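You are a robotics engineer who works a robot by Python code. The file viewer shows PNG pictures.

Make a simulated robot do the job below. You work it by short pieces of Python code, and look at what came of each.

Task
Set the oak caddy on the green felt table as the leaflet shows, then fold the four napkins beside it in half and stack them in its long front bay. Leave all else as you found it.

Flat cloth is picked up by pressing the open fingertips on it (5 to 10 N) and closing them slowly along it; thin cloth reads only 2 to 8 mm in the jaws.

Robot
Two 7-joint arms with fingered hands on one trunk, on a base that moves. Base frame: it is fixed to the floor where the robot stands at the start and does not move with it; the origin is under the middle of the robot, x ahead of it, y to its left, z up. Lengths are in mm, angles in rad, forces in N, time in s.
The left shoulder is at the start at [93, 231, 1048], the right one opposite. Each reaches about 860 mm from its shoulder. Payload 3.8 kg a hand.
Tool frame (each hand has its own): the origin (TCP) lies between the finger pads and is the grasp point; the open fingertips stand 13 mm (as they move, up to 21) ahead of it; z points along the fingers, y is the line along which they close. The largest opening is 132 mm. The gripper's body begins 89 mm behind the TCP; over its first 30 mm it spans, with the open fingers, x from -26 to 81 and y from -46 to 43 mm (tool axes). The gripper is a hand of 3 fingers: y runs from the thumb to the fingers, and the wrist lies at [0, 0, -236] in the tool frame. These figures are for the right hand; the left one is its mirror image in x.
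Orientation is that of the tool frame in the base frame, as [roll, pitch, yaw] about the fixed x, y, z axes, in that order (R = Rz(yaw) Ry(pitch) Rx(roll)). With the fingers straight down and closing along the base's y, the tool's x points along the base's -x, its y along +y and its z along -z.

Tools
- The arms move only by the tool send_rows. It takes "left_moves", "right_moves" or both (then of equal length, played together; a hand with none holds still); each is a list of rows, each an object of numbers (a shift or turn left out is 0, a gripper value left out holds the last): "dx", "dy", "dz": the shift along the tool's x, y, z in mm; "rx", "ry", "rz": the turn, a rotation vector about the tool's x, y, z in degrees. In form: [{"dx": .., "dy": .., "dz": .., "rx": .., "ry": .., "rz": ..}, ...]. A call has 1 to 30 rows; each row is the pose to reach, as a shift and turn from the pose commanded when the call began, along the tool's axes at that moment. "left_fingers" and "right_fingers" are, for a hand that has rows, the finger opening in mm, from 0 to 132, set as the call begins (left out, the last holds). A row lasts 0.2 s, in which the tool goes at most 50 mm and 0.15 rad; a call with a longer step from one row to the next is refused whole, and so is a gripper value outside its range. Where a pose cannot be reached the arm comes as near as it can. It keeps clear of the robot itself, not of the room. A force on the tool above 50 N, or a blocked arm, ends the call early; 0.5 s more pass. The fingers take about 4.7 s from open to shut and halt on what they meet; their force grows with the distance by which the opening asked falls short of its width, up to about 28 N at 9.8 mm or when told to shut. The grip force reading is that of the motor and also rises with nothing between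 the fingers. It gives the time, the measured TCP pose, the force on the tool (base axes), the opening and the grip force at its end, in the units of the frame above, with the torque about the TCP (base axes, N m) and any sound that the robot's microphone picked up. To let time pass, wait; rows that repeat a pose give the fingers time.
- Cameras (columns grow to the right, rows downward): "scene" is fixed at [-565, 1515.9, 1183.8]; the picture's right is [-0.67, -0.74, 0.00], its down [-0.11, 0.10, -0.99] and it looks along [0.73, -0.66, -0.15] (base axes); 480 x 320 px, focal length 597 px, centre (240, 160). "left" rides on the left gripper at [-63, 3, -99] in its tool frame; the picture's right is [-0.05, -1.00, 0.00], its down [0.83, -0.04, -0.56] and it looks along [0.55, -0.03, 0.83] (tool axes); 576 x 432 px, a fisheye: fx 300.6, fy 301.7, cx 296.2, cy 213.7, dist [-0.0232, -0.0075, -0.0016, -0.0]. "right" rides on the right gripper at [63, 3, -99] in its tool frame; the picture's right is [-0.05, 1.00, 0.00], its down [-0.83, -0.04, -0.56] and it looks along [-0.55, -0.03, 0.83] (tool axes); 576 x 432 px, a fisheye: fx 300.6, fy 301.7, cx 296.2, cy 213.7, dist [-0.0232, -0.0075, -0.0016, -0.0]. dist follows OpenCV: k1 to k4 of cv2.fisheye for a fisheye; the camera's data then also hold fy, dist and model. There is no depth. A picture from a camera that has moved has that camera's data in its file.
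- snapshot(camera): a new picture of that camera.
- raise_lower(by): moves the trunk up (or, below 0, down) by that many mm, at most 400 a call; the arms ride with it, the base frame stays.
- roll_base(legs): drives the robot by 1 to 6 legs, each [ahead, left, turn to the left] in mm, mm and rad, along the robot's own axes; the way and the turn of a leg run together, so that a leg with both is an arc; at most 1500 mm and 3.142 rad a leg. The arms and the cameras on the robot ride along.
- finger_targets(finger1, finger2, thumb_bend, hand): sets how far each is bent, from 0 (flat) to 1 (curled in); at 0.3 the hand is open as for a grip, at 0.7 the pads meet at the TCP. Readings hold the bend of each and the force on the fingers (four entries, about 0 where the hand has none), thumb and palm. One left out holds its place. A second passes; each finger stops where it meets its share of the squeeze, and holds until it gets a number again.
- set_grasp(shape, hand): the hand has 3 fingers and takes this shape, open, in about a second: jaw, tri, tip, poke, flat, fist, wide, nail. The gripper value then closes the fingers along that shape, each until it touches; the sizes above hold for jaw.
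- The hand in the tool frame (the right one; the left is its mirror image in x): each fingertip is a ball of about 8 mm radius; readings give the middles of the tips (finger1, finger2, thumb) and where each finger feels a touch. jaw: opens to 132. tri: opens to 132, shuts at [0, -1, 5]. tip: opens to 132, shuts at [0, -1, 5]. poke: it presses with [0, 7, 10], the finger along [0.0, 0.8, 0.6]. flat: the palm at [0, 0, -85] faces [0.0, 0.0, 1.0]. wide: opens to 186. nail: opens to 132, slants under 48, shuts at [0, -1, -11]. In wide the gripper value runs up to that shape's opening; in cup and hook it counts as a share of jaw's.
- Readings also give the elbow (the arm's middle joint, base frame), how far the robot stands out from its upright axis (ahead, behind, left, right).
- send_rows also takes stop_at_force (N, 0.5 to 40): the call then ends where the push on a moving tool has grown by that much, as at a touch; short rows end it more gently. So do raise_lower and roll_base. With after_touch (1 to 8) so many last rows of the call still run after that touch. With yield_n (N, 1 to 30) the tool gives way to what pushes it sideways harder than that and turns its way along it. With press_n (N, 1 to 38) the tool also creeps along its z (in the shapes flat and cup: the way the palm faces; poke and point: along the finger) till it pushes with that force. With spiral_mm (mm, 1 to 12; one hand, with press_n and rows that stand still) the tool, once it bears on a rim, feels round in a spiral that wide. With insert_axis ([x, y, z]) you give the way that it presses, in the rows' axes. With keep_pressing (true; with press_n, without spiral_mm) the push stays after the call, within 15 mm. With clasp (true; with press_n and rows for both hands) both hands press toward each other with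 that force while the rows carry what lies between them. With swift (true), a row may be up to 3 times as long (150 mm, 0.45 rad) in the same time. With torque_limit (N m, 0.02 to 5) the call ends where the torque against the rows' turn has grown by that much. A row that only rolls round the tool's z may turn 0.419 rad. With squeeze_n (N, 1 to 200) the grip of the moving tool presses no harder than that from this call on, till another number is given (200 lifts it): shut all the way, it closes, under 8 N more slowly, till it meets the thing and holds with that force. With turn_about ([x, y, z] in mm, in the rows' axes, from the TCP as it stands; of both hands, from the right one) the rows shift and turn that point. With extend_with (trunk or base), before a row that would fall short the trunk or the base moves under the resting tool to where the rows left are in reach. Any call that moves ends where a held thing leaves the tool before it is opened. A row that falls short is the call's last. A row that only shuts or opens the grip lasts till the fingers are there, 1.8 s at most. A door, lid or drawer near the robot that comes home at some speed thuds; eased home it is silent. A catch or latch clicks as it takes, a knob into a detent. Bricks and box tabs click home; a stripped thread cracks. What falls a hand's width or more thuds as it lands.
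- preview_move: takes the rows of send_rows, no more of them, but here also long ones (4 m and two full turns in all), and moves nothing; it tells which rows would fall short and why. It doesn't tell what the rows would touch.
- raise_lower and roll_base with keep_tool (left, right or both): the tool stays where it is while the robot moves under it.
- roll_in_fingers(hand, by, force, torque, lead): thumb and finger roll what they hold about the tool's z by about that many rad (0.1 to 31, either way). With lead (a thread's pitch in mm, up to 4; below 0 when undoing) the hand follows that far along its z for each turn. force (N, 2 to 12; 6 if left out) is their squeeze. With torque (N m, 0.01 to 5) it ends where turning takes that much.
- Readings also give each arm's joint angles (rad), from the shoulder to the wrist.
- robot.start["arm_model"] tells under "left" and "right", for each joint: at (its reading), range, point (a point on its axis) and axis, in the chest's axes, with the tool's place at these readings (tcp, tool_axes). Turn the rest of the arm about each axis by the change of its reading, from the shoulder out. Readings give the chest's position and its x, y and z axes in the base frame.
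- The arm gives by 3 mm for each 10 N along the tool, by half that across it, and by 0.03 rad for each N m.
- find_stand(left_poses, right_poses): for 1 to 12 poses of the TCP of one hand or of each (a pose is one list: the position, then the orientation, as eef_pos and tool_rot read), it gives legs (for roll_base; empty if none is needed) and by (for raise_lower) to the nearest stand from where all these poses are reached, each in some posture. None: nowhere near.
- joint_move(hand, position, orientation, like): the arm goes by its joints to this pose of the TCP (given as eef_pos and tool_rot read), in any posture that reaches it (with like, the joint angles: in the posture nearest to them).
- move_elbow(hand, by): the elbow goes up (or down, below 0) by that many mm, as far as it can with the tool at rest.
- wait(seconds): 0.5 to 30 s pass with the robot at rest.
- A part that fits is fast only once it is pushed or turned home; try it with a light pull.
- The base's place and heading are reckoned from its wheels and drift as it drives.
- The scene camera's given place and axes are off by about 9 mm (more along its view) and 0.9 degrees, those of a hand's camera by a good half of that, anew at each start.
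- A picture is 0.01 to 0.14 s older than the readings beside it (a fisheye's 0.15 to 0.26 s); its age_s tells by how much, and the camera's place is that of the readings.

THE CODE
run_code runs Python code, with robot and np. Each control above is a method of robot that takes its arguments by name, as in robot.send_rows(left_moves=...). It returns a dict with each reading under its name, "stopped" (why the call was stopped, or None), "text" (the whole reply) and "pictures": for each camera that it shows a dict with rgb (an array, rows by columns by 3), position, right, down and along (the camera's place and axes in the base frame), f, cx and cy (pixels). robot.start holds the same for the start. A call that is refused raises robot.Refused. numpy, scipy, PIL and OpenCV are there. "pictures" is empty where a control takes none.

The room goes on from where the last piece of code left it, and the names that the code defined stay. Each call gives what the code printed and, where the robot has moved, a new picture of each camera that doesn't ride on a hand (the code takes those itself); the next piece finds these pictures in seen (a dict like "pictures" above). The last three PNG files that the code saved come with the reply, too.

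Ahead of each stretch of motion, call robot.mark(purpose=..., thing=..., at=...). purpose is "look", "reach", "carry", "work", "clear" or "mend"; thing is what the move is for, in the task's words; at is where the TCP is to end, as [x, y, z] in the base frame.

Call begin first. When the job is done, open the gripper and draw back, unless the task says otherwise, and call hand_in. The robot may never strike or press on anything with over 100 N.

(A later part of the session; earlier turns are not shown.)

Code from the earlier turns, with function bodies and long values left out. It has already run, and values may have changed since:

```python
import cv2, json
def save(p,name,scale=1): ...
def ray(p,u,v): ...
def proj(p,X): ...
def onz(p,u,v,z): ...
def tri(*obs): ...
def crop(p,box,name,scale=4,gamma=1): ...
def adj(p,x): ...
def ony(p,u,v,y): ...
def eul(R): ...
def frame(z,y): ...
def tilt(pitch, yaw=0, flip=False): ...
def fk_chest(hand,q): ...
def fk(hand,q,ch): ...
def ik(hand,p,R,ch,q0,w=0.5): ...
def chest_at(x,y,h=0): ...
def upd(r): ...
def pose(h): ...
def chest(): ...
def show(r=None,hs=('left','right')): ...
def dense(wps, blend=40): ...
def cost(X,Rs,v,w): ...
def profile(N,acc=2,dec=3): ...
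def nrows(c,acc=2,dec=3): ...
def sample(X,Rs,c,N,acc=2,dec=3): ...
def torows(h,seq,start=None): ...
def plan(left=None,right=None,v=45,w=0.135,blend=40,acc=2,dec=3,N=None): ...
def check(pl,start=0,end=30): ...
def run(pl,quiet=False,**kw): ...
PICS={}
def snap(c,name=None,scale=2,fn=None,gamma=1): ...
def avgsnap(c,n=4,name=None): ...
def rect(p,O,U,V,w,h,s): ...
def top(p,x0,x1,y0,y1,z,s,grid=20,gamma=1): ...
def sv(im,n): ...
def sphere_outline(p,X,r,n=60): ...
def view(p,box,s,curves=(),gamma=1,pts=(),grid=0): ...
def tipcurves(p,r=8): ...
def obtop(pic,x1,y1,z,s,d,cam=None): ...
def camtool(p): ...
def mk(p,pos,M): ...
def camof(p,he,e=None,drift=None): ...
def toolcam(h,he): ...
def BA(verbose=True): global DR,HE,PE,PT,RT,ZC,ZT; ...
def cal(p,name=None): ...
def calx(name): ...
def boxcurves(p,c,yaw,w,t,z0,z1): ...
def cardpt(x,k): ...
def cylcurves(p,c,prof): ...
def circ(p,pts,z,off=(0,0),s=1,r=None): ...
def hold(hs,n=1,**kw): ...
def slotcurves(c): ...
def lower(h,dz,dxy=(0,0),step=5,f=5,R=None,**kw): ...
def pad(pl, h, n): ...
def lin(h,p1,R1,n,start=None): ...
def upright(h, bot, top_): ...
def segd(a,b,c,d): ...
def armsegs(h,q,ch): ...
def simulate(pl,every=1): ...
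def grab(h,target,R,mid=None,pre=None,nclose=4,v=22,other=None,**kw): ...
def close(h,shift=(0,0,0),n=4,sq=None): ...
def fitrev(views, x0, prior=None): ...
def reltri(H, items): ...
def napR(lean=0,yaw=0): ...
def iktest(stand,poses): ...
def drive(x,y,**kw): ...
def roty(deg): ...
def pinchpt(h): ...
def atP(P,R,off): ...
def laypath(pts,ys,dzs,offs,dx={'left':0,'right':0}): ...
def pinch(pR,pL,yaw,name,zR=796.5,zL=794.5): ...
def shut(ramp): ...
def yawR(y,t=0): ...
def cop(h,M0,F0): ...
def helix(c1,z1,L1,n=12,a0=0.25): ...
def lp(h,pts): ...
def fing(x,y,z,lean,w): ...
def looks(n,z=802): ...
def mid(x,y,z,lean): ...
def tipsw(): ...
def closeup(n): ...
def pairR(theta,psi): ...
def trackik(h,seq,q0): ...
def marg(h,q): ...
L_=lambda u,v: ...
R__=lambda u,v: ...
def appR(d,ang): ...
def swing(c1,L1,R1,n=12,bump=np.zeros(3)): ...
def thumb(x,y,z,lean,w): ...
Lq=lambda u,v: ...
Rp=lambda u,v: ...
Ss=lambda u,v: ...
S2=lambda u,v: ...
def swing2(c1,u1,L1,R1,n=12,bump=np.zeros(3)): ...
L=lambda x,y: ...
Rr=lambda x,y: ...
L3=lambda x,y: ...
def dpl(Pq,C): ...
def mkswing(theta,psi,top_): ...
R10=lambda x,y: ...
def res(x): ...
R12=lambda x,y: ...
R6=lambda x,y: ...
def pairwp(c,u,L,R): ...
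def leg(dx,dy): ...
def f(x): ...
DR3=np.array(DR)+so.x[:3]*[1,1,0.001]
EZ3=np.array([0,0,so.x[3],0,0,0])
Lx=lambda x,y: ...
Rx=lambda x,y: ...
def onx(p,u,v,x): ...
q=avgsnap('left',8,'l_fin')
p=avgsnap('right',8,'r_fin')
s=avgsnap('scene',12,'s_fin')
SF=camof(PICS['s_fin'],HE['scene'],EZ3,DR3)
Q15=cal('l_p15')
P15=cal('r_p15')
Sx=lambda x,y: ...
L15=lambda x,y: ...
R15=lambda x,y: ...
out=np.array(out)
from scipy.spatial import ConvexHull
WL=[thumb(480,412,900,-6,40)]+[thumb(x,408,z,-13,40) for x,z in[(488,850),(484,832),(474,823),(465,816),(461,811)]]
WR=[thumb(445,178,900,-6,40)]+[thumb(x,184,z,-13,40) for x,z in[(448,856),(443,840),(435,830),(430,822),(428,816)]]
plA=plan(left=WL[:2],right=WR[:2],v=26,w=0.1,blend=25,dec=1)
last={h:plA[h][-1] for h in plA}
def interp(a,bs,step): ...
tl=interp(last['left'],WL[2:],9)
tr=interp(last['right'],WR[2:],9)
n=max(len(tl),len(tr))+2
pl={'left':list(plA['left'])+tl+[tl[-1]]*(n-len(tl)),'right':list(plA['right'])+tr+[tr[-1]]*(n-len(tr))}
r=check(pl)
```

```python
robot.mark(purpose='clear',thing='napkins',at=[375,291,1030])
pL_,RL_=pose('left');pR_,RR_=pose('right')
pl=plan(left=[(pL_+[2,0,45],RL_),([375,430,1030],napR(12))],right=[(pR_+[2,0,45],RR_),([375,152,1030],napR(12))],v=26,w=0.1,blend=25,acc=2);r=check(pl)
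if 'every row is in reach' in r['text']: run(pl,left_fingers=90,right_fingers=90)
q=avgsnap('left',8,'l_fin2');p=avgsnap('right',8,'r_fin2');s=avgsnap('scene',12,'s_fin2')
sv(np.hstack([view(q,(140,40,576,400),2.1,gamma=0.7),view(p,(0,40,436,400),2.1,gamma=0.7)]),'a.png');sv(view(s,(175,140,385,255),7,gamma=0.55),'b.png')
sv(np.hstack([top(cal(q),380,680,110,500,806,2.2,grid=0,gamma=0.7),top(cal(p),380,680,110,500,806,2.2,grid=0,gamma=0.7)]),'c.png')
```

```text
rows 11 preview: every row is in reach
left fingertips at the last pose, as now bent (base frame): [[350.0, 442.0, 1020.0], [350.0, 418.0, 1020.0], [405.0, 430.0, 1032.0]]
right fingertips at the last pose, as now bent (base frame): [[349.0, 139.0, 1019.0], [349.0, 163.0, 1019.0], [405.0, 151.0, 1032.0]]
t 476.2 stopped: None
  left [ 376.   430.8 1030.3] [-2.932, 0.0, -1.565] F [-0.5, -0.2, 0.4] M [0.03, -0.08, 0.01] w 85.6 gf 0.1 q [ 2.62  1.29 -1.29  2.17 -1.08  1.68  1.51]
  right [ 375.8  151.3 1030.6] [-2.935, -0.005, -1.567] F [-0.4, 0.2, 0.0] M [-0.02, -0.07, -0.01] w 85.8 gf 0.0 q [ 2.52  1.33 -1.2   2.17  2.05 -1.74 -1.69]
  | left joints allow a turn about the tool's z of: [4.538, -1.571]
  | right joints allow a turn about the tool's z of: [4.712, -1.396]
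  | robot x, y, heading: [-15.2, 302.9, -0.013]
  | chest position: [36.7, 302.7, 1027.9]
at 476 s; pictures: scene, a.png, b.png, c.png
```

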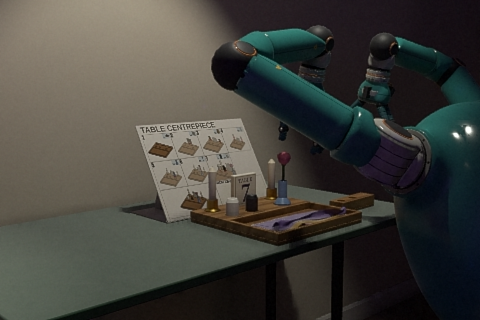

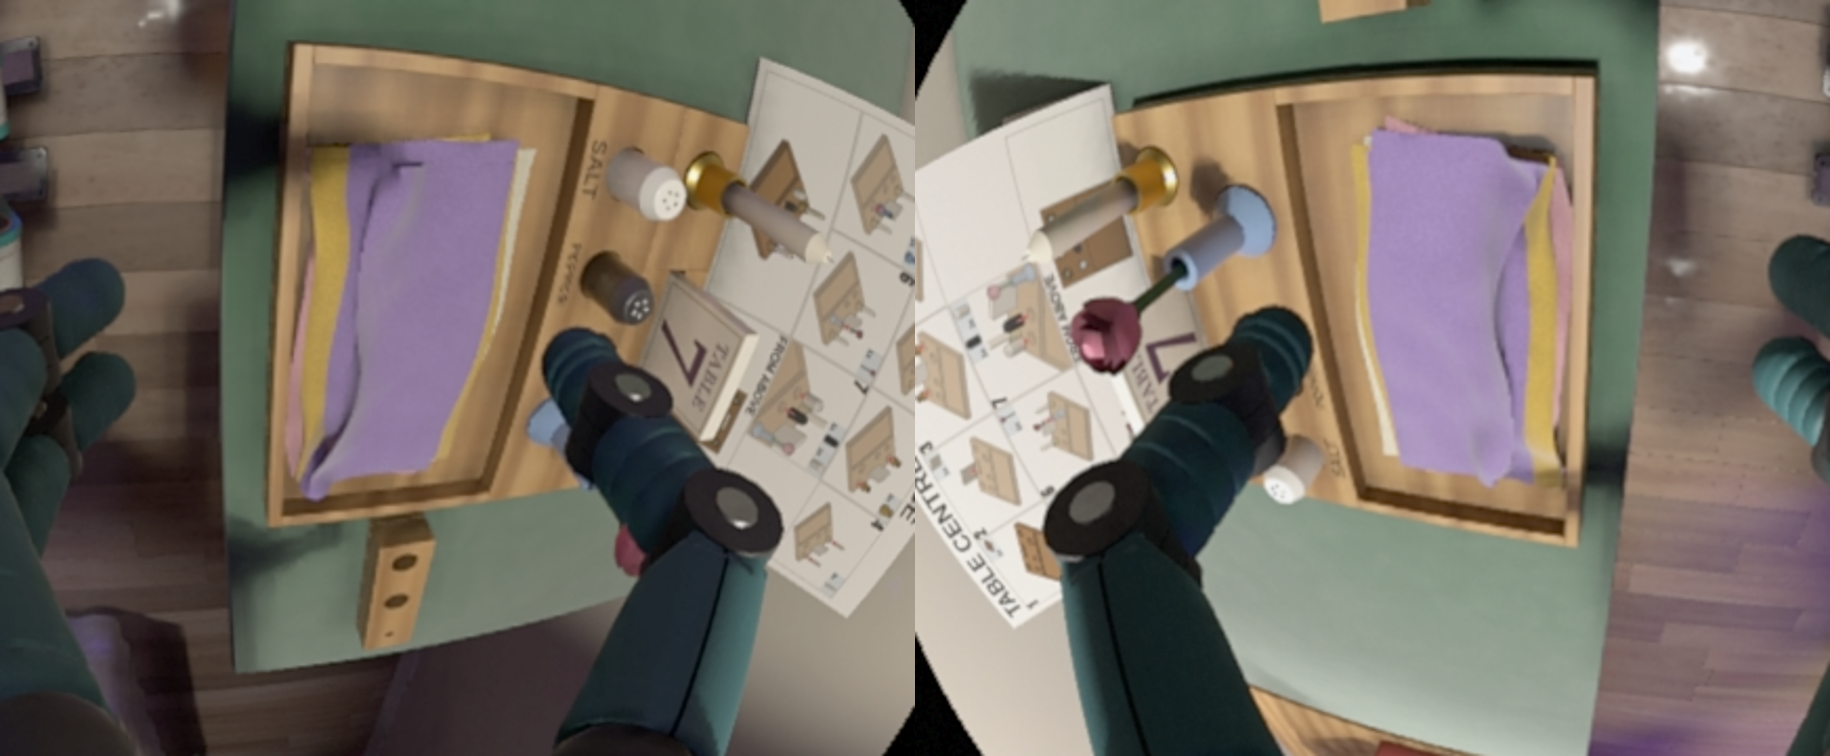

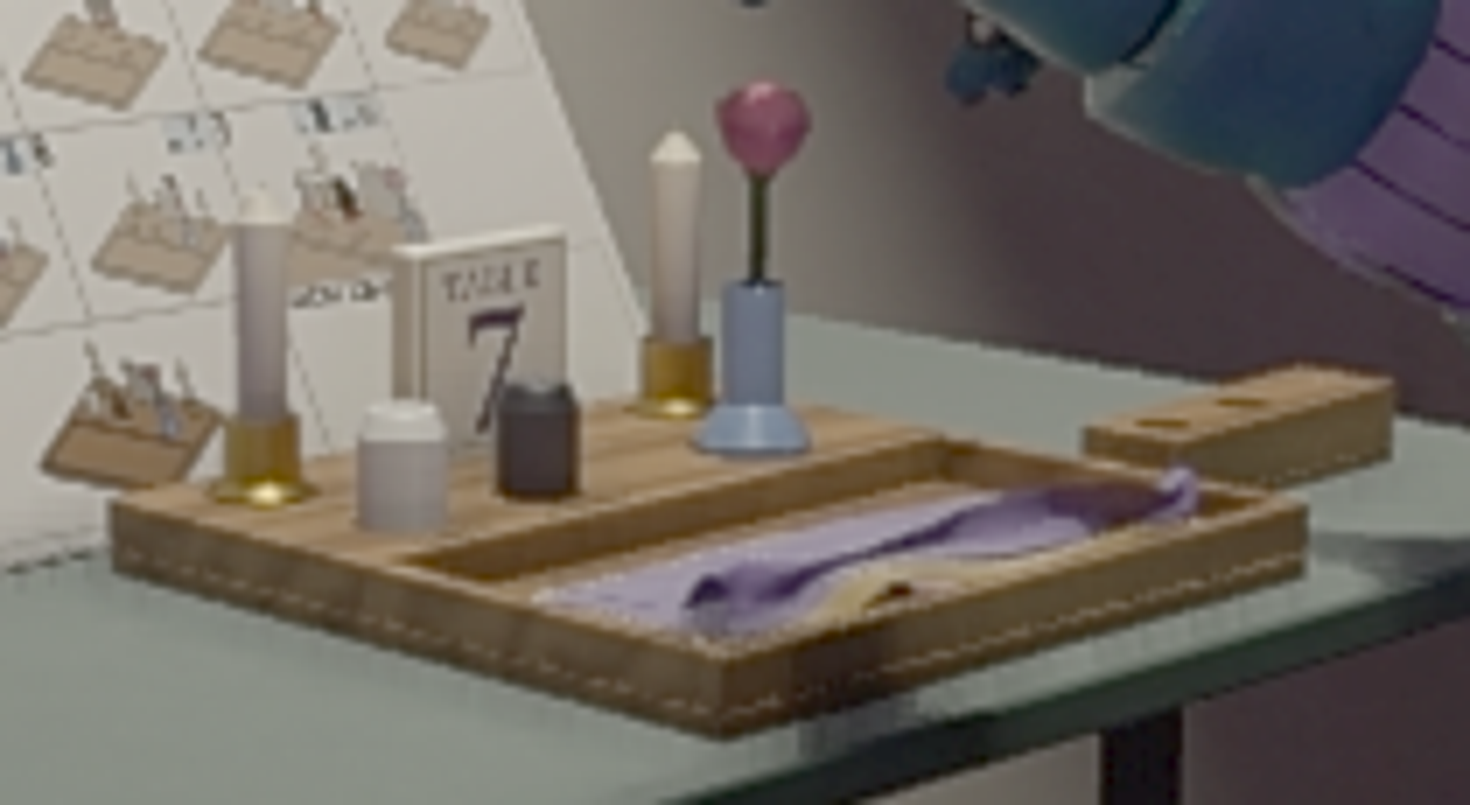

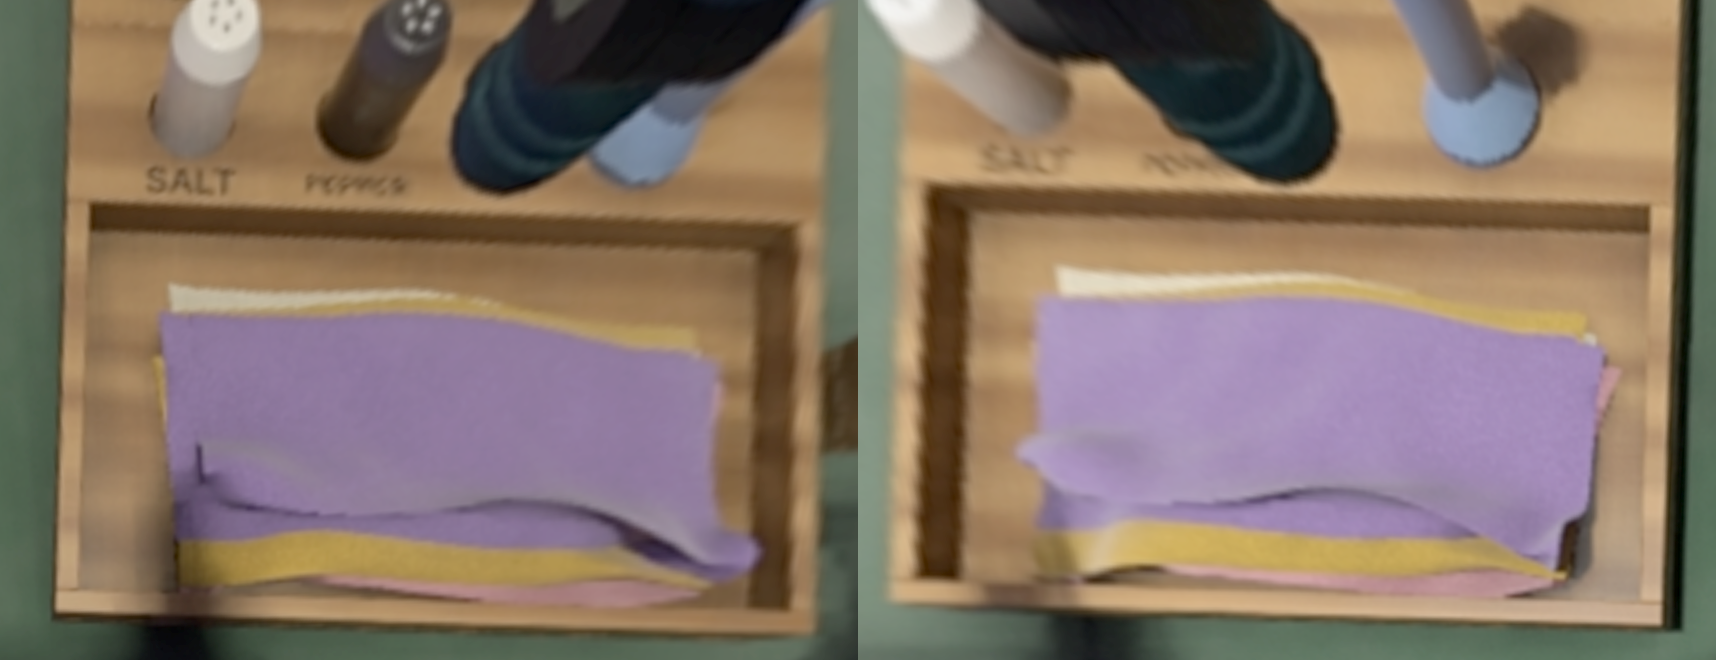

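```python
s0=robot.start['pictures']['scene'];s1=PICS['s_fin2']
sv(np.vstack([view(s0,(0,110,480,290),3,gamma=0.6),view(s1,(0,110,480,290),3,gamma=0.6)]),'a.png')
sv(np.hstack([view(PICS['r_p0'],(200,320,460,432),3.4,gamma=0.7),view(PICS['r_p6'],(200,300,460,412),3.4,gamma=0.7)]),'b.png')
SF=camof(s1,HE['scene'],EZ3,DR3)
print([onx(SF,175+a[0]/7,140+a[1]/7,x).round().tolist() for a,x in[((1178,467),426),((712,575),466),((1030,490),447)]])
```

```text
[[426.0, 180.0, 829.0], [466.0, 413.0, 819.0], [447.0, 248.0, 827.0]]
at 476 s; pictures: a.png, b.png
```

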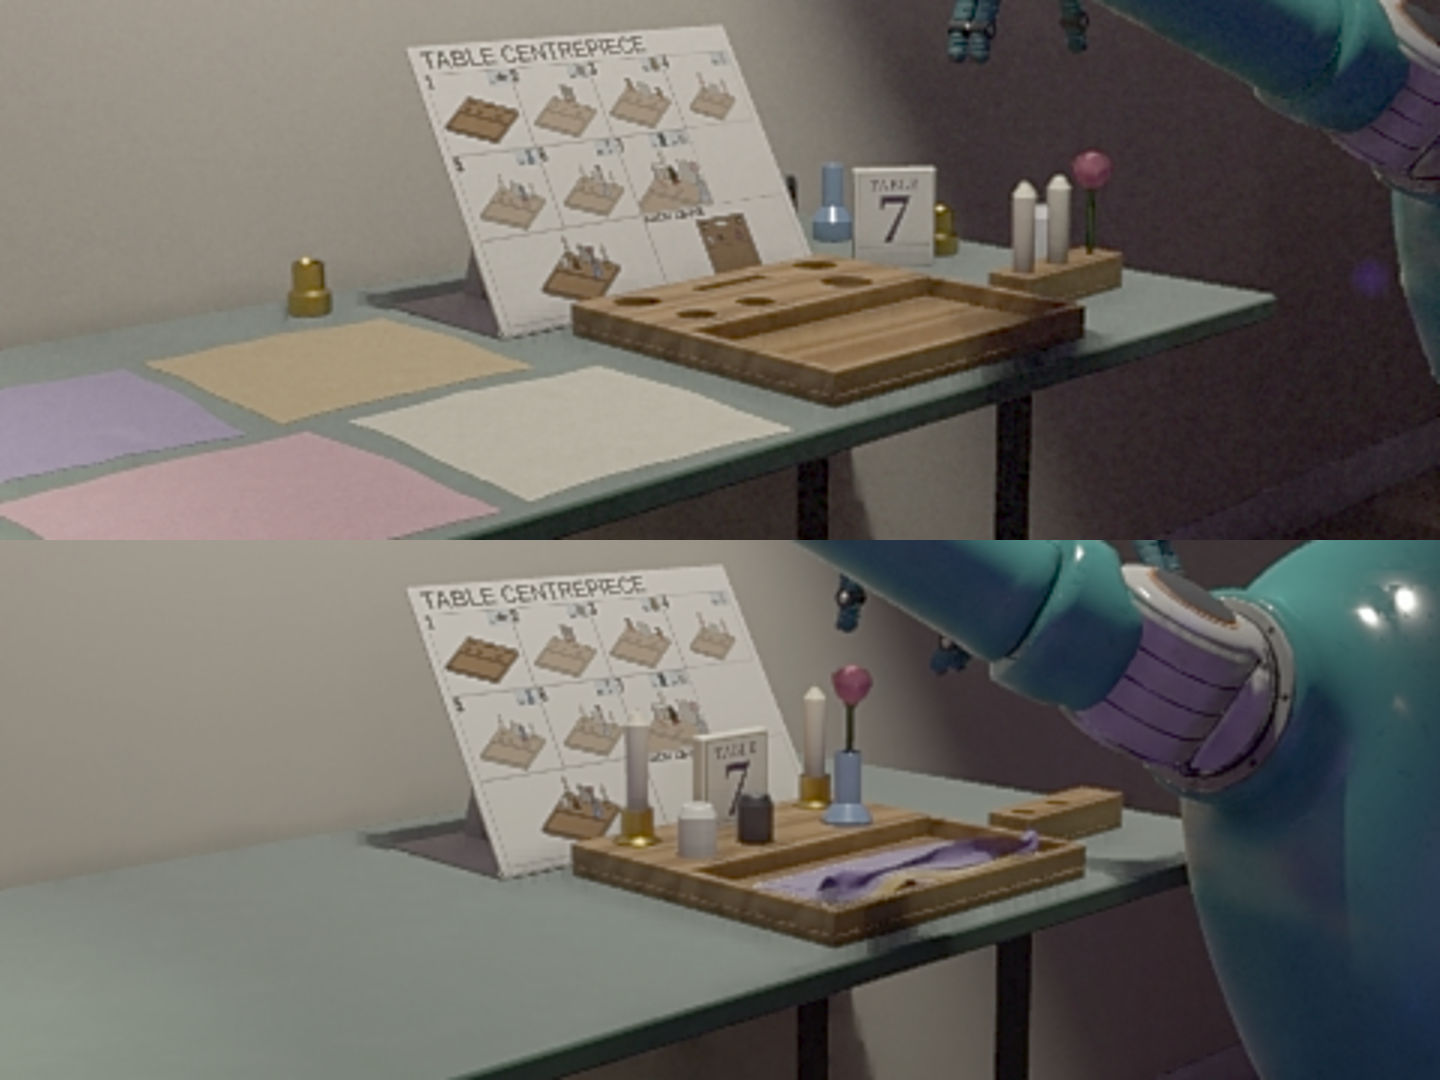

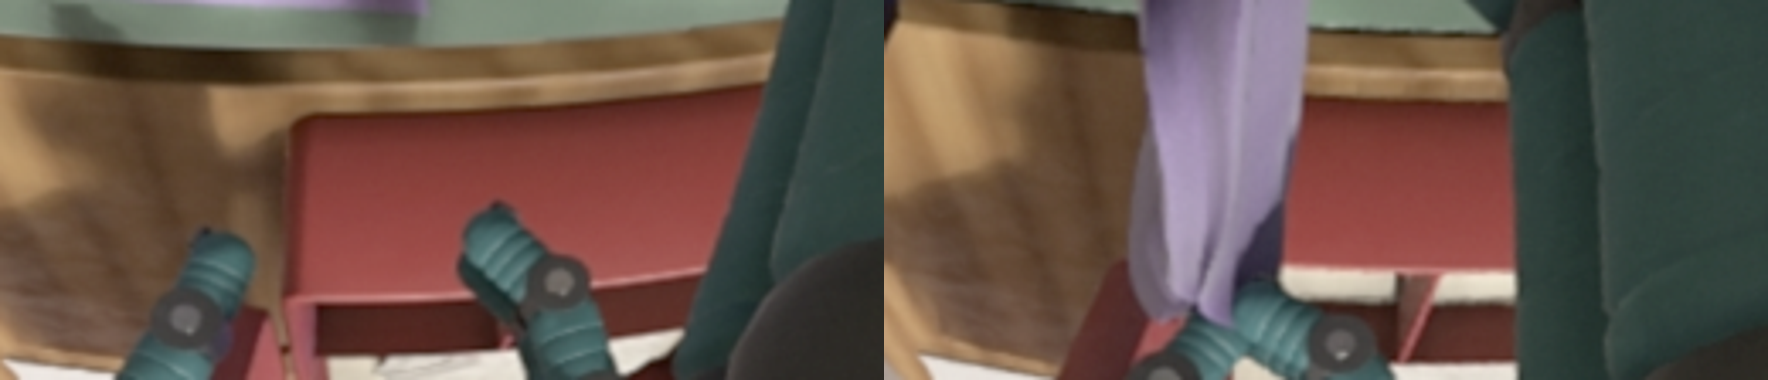

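Request:
hand_in()

```text
Handed in.
```

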